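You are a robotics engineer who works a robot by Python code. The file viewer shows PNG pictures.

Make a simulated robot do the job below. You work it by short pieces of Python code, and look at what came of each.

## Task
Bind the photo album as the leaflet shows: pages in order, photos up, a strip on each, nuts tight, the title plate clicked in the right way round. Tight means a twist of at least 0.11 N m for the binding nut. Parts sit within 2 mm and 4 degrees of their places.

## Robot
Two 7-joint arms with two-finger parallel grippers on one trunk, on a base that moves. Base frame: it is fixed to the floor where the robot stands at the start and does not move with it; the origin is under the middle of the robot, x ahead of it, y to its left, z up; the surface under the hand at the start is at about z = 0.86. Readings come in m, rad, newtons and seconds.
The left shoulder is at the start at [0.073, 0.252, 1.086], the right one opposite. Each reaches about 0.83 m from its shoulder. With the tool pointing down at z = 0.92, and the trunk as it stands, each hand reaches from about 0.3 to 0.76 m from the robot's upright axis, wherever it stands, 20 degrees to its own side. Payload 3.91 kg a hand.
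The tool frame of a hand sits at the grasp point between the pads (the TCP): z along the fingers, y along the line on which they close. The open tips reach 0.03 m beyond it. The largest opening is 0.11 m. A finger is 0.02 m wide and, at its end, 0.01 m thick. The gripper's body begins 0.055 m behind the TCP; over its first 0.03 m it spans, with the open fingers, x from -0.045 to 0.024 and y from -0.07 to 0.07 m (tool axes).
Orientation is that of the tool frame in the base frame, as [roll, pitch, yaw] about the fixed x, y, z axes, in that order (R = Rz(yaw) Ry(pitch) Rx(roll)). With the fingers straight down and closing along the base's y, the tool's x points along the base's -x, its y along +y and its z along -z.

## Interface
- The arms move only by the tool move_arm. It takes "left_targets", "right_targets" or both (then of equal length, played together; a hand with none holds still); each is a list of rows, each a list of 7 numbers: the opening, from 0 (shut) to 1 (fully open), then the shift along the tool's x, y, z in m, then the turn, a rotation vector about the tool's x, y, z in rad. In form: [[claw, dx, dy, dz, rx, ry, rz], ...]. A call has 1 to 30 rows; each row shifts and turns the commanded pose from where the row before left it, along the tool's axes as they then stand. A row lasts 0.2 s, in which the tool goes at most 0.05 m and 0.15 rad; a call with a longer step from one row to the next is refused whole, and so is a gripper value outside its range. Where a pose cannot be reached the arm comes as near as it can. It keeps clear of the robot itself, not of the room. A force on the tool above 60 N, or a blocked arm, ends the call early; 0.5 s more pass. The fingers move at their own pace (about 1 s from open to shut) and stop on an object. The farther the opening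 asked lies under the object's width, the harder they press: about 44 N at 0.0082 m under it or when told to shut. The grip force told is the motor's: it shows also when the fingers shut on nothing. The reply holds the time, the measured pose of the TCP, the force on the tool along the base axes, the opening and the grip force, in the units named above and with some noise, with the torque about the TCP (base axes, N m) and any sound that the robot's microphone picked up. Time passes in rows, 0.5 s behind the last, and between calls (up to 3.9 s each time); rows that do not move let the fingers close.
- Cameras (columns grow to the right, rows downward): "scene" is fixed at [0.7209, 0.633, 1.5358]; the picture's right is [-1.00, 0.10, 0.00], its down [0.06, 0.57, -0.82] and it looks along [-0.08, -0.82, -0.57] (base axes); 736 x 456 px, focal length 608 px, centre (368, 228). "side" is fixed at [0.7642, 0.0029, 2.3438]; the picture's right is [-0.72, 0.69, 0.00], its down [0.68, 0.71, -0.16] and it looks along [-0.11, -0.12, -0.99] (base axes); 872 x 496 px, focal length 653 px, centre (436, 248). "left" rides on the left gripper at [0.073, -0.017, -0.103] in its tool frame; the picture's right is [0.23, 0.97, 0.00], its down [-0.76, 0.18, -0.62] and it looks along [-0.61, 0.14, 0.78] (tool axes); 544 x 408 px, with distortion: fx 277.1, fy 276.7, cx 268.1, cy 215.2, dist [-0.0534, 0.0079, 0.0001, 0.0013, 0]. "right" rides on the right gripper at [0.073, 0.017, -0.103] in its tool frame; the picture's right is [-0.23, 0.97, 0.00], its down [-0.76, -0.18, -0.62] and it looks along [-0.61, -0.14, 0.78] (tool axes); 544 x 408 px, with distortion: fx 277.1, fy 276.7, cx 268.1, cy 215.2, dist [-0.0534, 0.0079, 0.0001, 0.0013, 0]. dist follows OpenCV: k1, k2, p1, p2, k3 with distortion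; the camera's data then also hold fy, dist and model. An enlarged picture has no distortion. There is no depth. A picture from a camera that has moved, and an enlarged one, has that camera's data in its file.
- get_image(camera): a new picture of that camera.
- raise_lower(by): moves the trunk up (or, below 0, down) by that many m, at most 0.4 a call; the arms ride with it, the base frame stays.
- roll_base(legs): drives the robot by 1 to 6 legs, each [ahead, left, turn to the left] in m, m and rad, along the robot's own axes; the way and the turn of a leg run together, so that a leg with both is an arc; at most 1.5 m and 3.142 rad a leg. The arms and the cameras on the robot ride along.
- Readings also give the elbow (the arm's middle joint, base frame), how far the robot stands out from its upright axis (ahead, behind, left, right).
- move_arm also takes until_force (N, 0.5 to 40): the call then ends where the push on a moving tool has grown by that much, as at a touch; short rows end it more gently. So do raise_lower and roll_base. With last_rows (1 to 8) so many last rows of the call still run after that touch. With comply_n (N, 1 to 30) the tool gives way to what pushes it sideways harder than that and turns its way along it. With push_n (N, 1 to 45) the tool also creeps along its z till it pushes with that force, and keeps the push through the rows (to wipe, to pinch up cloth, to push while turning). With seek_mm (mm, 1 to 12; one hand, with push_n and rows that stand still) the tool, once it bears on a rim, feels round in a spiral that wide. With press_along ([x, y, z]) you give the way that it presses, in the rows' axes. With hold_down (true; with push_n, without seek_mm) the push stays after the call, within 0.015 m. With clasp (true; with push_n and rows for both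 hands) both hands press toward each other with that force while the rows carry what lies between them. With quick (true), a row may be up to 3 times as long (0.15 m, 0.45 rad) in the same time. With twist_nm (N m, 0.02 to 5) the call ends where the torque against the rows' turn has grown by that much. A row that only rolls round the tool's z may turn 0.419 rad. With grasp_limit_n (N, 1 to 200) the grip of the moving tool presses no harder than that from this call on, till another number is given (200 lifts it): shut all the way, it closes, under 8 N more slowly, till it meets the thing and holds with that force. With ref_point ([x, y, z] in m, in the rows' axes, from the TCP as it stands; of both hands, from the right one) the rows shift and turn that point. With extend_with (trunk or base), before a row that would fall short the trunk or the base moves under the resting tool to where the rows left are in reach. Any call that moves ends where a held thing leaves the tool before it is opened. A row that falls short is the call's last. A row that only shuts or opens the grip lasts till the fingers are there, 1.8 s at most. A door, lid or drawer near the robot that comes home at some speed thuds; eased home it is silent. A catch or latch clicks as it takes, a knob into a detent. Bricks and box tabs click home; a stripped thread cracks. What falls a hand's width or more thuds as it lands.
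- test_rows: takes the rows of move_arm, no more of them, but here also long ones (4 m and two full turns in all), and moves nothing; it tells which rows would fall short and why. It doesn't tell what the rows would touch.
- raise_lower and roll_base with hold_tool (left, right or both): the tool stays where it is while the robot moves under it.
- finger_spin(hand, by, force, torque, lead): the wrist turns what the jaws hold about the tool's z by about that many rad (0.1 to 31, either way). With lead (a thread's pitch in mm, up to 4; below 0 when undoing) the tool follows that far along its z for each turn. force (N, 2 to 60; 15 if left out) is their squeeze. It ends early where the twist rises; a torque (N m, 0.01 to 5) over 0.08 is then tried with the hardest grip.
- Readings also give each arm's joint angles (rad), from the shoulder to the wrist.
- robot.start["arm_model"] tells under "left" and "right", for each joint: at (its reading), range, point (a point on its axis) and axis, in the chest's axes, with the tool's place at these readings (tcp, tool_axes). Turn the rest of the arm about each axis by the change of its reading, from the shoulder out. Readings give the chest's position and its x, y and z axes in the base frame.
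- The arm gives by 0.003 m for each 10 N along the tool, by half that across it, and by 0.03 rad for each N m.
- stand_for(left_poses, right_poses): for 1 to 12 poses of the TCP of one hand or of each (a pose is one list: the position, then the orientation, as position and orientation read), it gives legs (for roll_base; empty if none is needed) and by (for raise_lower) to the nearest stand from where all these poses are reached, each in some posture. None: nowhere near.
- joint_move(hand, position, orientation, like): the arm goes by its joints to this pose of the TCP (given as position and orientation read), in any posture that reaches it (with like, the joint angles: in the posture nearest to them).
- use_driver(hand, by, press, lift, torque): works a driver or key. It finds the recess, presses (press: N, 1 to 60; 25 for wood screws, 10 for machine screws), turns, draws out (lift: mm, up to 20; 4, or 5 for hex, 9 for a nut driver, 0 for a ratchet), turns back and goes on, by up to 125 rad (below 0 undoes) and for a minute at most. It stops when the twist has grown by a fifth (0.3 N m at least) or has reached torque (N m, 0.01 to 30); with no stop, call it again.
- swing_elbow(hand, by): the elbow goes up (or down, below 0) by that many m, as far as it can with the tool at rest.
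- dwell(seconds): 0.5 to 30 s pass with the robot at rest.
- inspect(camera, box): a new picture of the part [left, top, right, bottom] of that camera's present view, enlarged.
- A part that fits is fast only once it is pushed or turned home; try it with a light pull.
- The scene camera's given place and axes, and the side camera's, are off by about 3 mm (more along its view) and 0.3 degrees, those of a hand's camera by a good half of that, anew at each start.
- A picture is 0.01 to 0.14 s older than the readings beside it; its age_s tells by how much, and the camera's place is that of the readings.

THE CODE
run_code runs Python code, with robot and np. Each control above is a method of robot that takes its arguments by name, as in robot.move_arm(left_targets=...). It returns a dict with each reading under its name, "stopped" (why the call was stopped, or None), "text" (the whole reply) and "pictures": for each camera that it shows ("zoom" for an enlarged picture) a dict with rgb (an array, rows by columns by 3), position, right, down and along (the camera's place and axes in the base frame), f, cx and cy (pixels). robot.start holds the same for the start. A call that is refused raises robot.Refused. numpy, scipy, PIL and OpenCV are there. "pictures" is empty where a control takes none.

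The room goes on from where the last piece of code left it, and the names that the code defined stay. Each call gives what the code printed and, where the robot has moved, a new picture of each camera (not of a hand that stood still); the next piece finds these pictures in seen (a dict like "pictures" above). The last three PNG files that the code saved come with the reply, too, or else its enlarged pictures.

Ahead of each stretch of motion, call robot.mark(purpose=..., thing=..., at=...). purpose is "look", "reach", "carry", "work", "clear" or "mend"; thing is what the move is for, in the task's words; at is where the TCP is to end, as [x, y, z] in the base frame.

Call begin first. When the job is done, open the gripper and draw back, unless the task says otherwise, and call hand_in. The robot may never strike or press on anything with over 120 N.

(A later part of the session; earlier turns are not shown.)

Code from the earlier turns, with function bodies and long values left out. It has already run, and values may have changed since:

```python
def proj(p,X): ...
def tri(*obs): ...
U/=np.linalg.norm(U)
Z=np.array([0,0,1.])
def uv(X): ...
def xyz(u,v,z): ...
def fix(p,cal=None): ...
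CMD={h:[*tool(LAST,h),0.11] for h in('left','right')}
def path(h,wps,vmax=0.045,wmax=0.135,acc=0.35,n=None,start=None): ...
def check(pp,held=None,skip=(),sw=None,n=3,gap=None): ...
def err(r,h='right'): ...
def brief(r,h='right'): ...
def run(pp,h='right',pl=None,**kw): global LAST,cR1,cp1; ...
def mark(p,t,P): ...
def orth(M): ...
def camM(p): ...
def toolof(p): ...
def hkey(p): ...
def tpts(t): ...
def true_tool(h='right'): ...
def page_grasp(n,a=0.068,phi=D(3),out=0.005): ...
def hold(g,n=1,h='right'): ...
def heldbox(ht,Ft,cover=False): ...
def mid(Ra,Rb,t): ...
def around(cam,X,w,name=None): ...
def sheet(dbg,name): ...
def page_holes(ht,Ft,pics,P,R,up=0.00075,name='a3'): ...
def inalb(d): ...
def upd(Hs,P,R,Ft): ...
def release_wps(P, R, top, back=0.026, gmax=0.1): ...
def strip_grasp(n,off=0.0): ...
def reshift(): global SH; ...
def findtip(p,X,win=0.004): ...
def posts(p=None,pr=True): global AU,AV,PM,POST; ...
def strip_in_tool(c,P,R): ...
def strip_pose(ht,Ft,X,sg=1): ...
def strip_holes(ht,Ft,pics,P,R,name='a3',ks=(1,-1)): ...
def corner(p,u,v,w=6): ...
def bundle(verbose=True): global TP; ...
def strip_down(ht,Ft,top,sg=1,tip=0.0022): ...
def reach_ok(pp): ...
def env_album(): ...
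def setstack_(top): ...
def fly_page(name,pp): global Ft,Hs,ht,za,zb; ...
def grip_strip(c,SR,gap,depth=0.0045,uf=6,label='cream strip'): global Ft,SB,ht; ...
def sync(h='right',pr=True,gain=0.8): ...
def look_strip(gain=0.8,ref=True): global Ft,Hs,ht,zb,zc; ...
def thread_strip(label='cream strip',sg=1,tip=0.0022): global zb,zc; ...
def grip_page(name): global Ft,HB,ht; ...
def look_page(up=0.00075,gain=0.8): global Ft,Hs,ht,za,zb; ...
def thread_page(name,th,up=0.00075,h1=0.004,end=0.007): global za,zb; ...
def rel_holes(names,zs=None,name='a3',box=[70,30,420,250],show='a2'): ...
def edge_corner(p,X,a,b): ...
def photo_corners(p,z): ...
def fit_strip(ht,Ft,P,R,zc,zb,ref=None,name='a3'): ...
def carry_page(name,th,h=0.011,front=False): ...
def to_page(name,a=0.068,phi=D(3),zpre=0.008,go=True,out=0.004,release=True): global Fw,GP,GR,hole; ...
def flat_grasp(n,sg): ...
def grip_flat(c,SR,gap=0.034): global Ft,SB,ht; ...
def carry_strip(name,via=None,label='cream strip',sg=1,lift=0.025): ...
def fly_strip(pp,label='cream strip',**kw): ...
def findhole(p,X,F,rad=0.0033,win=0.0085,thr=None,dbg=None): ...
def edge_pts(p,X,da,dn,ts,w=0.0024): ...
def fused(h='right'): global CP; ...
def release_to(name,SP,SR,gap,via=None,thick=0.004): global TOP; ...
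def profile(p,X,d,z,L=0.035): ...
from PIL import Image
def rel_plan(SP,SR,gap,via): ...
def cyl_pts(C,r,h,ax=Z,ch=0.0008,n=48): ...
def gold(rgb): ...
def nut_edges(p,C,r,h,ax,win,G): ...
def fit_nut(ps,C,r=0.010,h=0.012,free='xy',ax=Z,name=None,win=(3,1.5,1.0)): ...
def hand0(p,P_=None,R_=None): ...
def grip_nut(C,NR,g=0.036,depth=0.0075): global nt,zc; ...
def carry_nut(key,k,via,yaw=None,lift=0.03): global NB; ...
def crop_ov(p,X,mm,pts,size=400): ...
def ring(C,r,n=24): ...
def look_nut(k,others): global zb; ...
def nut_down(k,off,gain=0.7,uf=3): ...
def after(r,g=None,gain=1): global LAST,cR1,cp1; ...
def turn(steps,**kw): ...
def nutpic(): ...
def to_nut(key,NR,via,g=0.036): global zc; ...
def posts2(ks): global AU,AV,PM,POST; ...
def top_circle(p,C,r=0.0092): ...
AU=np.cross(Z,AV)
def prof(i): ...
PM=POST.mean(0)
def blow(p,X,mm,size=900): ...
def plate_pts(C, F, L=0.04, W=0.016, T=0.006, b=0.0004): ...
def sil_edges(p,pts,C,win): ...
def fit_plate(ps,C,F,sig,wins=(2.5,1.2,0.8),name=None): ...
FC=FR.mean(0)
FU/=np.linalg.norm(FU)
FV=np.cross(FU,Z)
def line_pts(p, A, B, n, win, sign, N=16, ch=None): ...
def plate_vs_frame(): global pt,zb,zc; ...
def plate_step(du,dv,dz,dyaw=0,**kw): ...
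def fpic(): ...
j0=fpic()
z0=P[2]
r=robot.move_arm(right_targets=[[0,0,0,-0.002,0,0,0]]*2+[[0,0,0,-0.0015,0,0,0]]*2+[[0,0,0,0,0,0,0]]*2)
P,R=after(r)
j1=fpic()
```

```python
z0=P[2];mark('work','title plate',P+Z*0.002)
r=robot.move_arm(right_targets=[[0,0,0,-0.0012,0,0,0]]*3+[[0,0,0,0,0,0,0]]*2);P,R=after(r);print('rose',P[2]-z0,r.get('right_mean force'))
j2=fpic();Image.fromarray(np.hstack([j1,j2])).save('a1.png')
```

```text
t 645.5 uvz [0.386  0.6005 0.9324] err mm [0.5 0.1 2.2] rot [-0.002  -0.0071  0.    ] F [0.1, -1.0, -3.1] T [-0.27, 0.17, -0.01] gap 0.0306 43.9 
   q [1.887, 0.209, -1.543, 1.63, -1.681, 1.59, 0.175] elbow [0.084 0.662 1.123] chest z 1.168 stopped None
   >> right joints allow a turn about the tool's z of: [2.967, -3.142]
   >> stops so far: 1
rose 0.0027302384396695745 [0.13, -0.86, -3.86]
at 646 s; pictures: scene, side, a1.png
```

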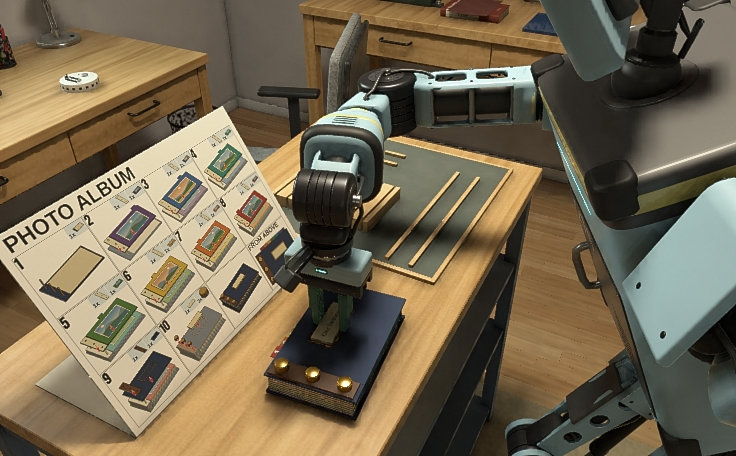

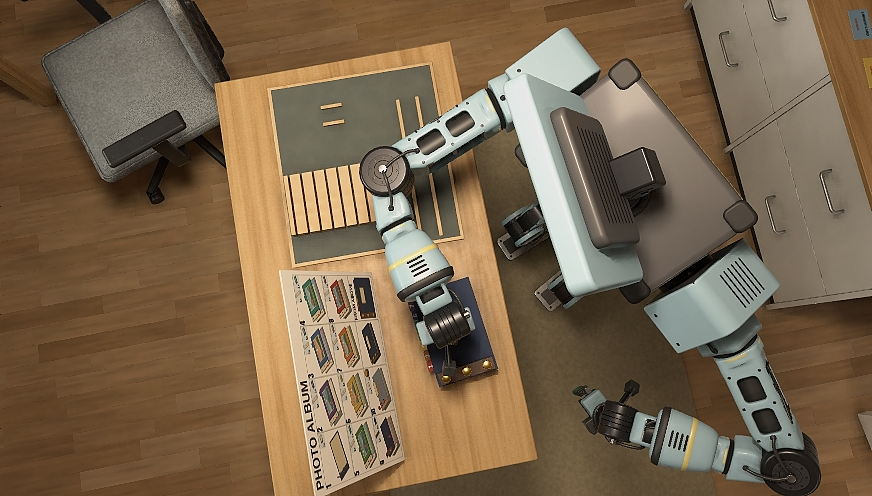

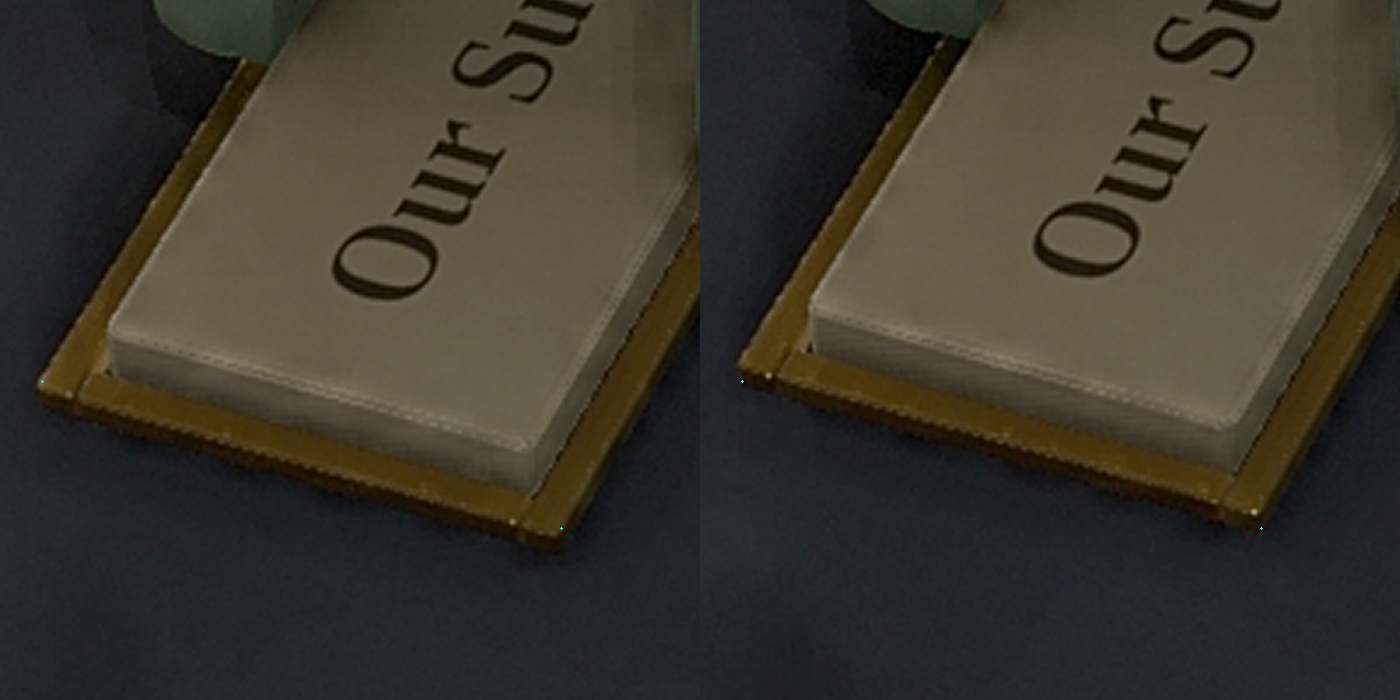

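```python
P,R=CMD['right'][:2];P1=P-Z*0.0034;g=0.05;E=xyz(0.19,0.60,1.03)
TOP=0.9045;env_album()
pp=[(P-Z*0.0017,R,0),(P1,R,0),(P1,R,0),(P1,R,g)]+path('right',[(P1+Z*0.03,R,g),(P1+Z*0.075-U*0.05,R,0.07),(E,R,0.09)],vmax=0.045,start=(P1,R,g))
check(pp[4:],sw=105,n=5)
if reach_ok(pp):
    mark('clear','title plate',E);r=run(pp);sync()
    AC=PM-AU*0.09;AC[2]=0.89
    zt=around('side',AC,190,'a1');zs=around('scene',AC,250,'a2');zs2=around('scene',PM-Z*0.015,123,'a3')
```

```text
8 rows [(9.1, ('f2', 'album'), 0), (9.3, ('f1', 'album'), 0), (37.1, ('f2b', 'album'), 0), (37.3, ('f1b', 'album'), 0), (52.6, ('f2', 'table'), 0)]
  reach 0.336 0.483 every row is in reach
t 648.8 uvz [0.1872 0.6002 1.0265] err mm [-2.8  0.2 -3.5] rot [0.0022 0.0125 0.0021] F [0.1, -0.2, 0.1] T [-0.02, 0.0, 0.04] gap 0.0899 0.0 
   q [1.995, 0.799, -1.361, 2.243, -1.449, 1.726, 0.204] elbow [-0.108  0.673  1.165] chest z 1.1681 stopped None
   >> right joints allow a turn about the tool's z of: [2.793, -3.142]
   >> stops so far: 1
   est-cmd mm [-2.1  0.6 -2.3] [0.0016 0.0144 0.0016]
at 649 s; pictures: scene, right, side, a1.png, a2.png, a3.png
```

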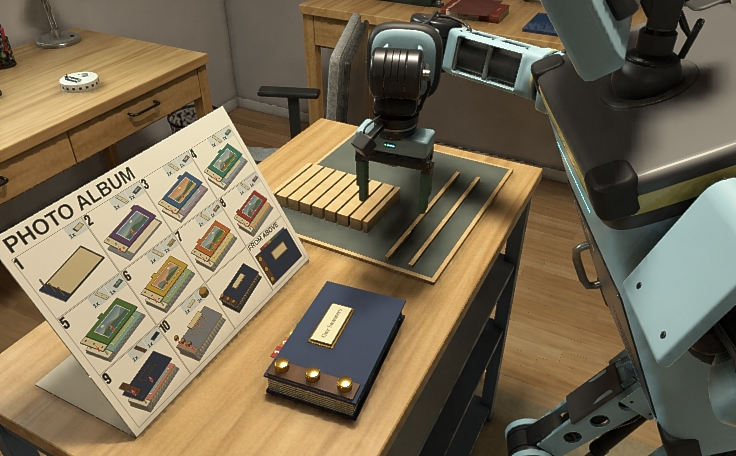

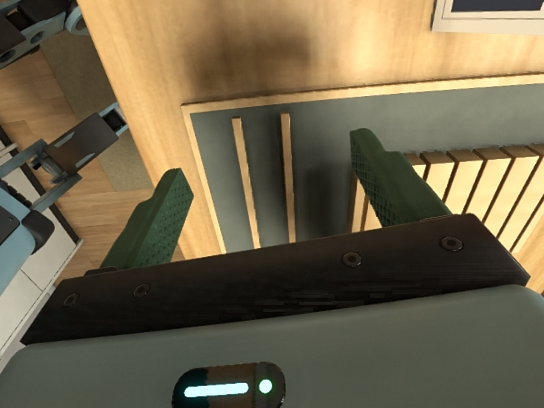

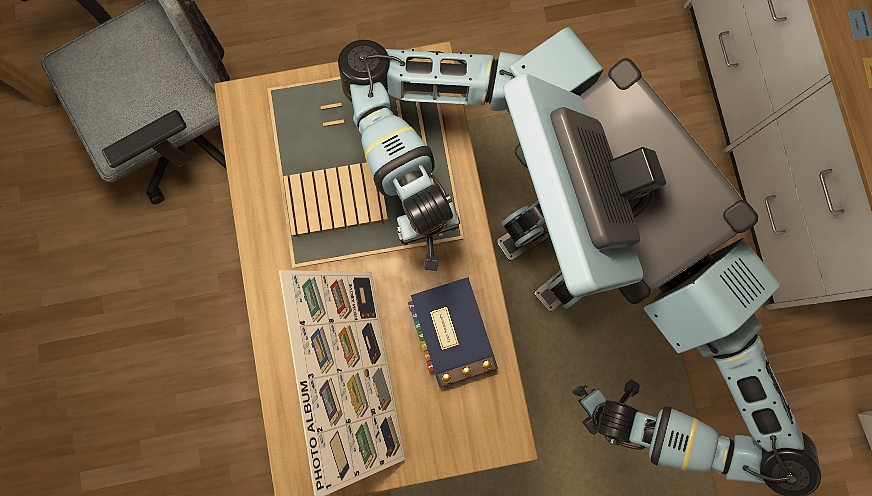

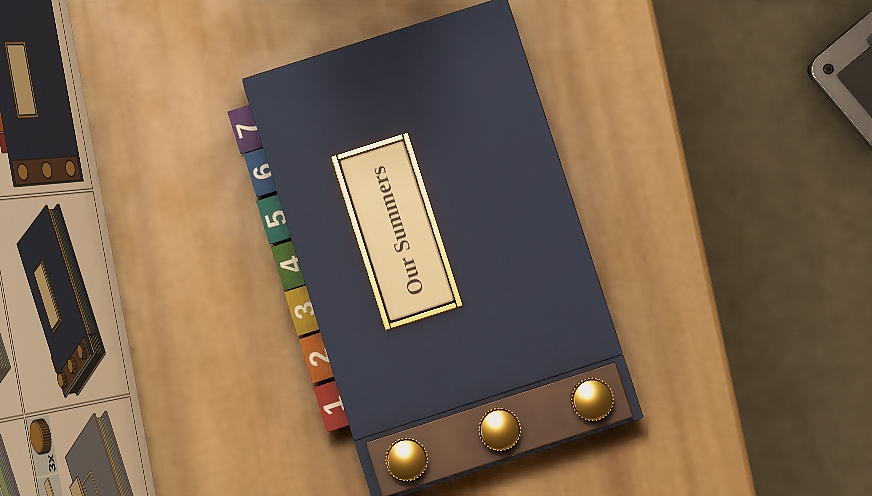

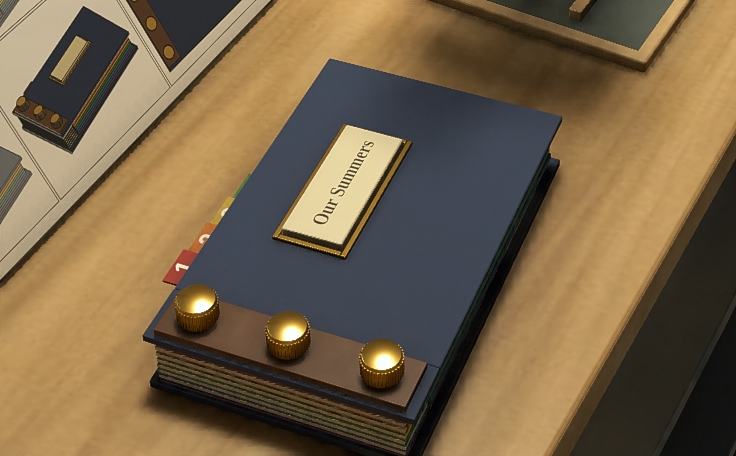

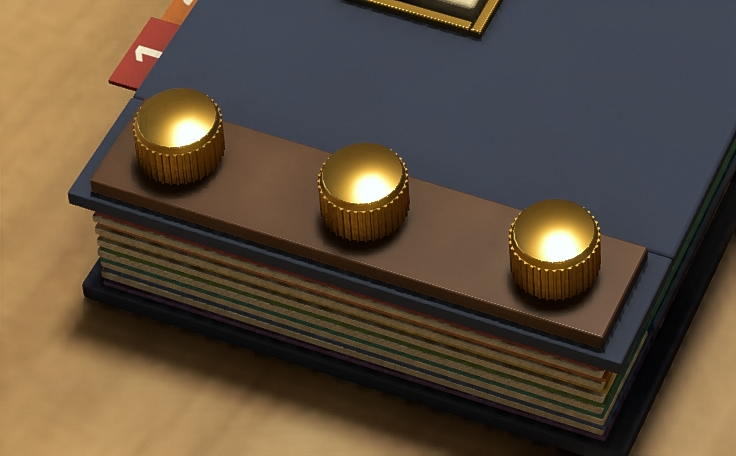

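```python
zt=around('side',PM,146);zs=around('scene',PM-Z*0.015,123)
im1,ma=blow(zt,PM-Z*0.009,72,1152);im1=im1.crop((0,250,1152,900));im1.save('a1.png')
Image.fromarray(np.clip(255*(zs['rgb']/255.)**0.7,0,255).astype(np.uint8)).resize((1472,912),Image.BICUBIC).save('a2.png')
```

```text
at 649 s; pictures: a1.png, a2.png
```

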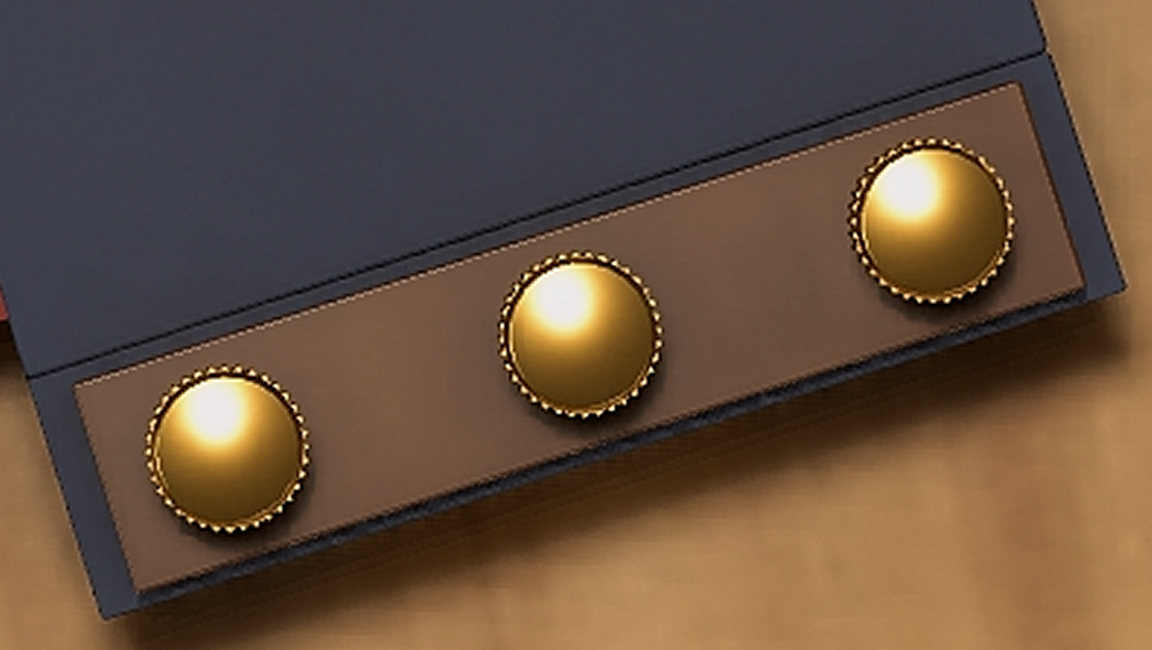

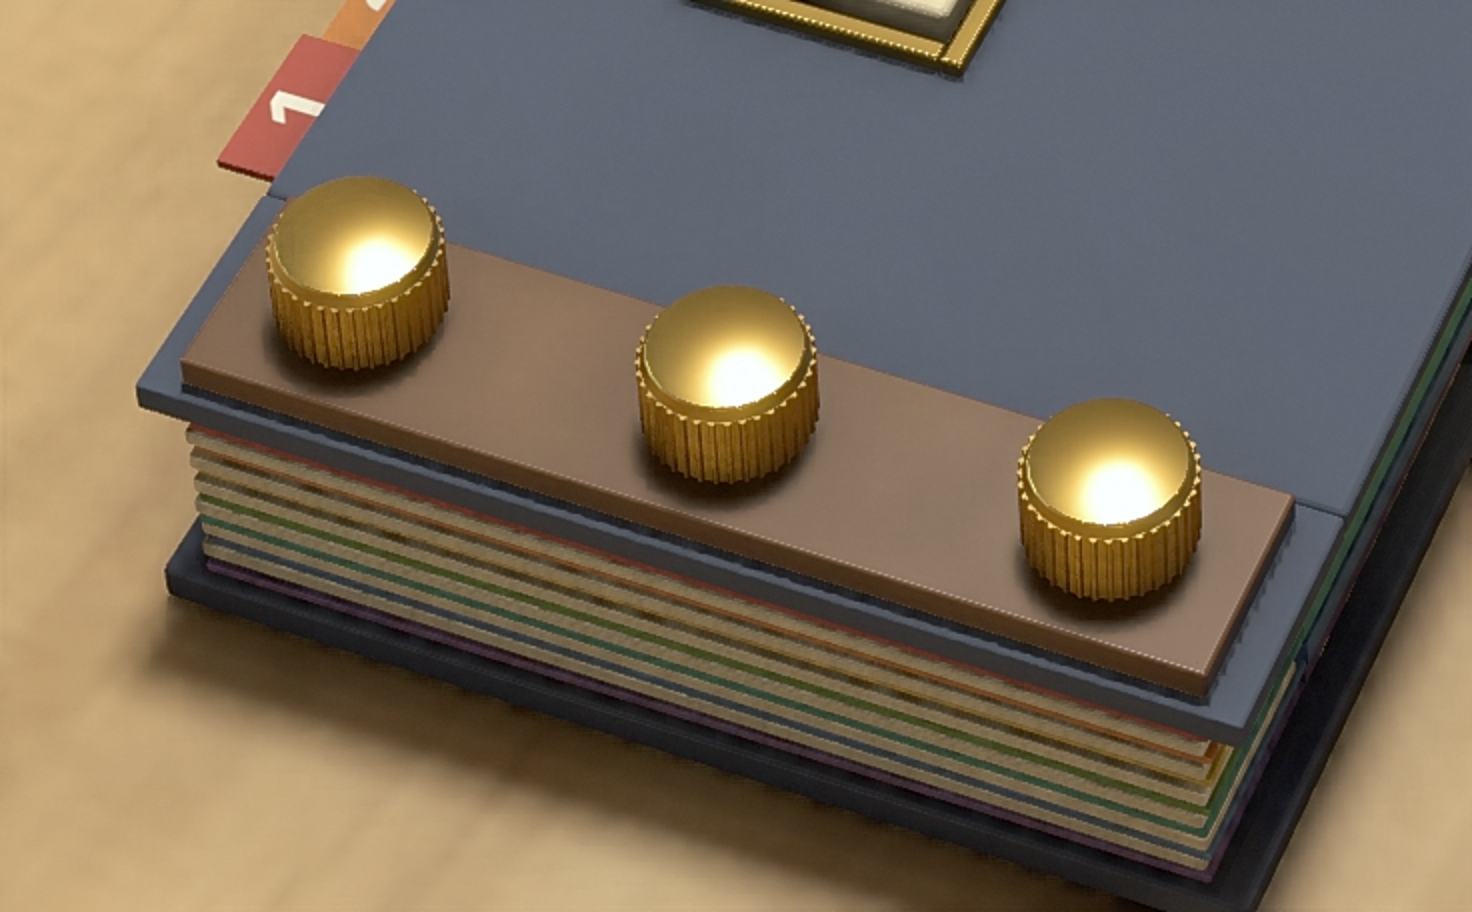

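```python
T_=lambda a,b:tri((fix(zt),*ma(a[0],a[1]+250)),(fix(zs),b[0]/2,b[1]/2))
NT=[]
for a,b in zip([(228,449),(581,335),(933,222)],[(355,235.5),(727,346),(1110,461)]):
    X,e=T_(a,b);NT.append(X);print('nut top',uv(X),np.round(e,4))
NT=np.array(NT);av=NT[0]-NT[2];av[2]=0;av/=np.linalg.norm(av);au=np.cross(Z,av);c=NT.mean(0)
f=lambda X:np.round([(X-c)@au*1000,(X-c)@av*1000,X[2]*1000],1)
for n,a,b in [('strip',(1021,81),(1295,495)),('strip',(1084,289),(1204,674)),('strip',(137,594),(181,360)),('cover',(1126,287),(1243,724)),('cover',(104,620),(136,387)),('hinge',(1047,52),(1343,516)),('hinge',(26,378),(266,194))]:
    X,e=T_(a,b);print(n,f(X),np.round(e,4))
q=fix(zs)
for X,b in zip(NT,[(350,370),(725,484),(1113,601)]):
    d=np.array(q['position'])-X;d[2]=0;d/=np.linalg.norm(d);Y=X+d*0.0103
    hs_=np.linspace(0.008,0.016,81);ys=np.array([proj(q,Y-Z*h_)[1] for h_ in hs_]);print('nut height',round(np.interp(b[1]/2,ys,hs_)*1000,1),'bottom z',round(X[2]-np.interp(b[1]/2,ys,hs_),4))
```

```text
nut top [0.4911 0.6145 0.9145] [0. 0.]
nut top [0.4848 0.5689 0.9145] [0.0001 0.0001]
nut top [0.4787 0.5234 0.9145] [0.0001 0.0001]
strip [-12.6 -62.7 902.1] [0.0001 0.0001]
strip [ 14.  -62.3 902.3] [0.0002 0.0002]
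strip [ 13.9  62.  902.2] [0.0001 0.0001]
cover [ 15.6 -67.6 898.2] [0. 0.]
cover [ 16.   67.  897.9] [0. 0.]
hinge [-15.  -67.4 897.9] [0. 0.]
hinge [-15.3  67.3 897.6] [0.0001 0.0001]
nut height 10.9 bottom z 0.9037
nut height 10.9 bottom z 0.9037
nut height 10.7 bottom z 0.9038
at 649 s; pictures: none, as the robot has not moved
```

Request:
hand_in()

```text
Handed in.
```

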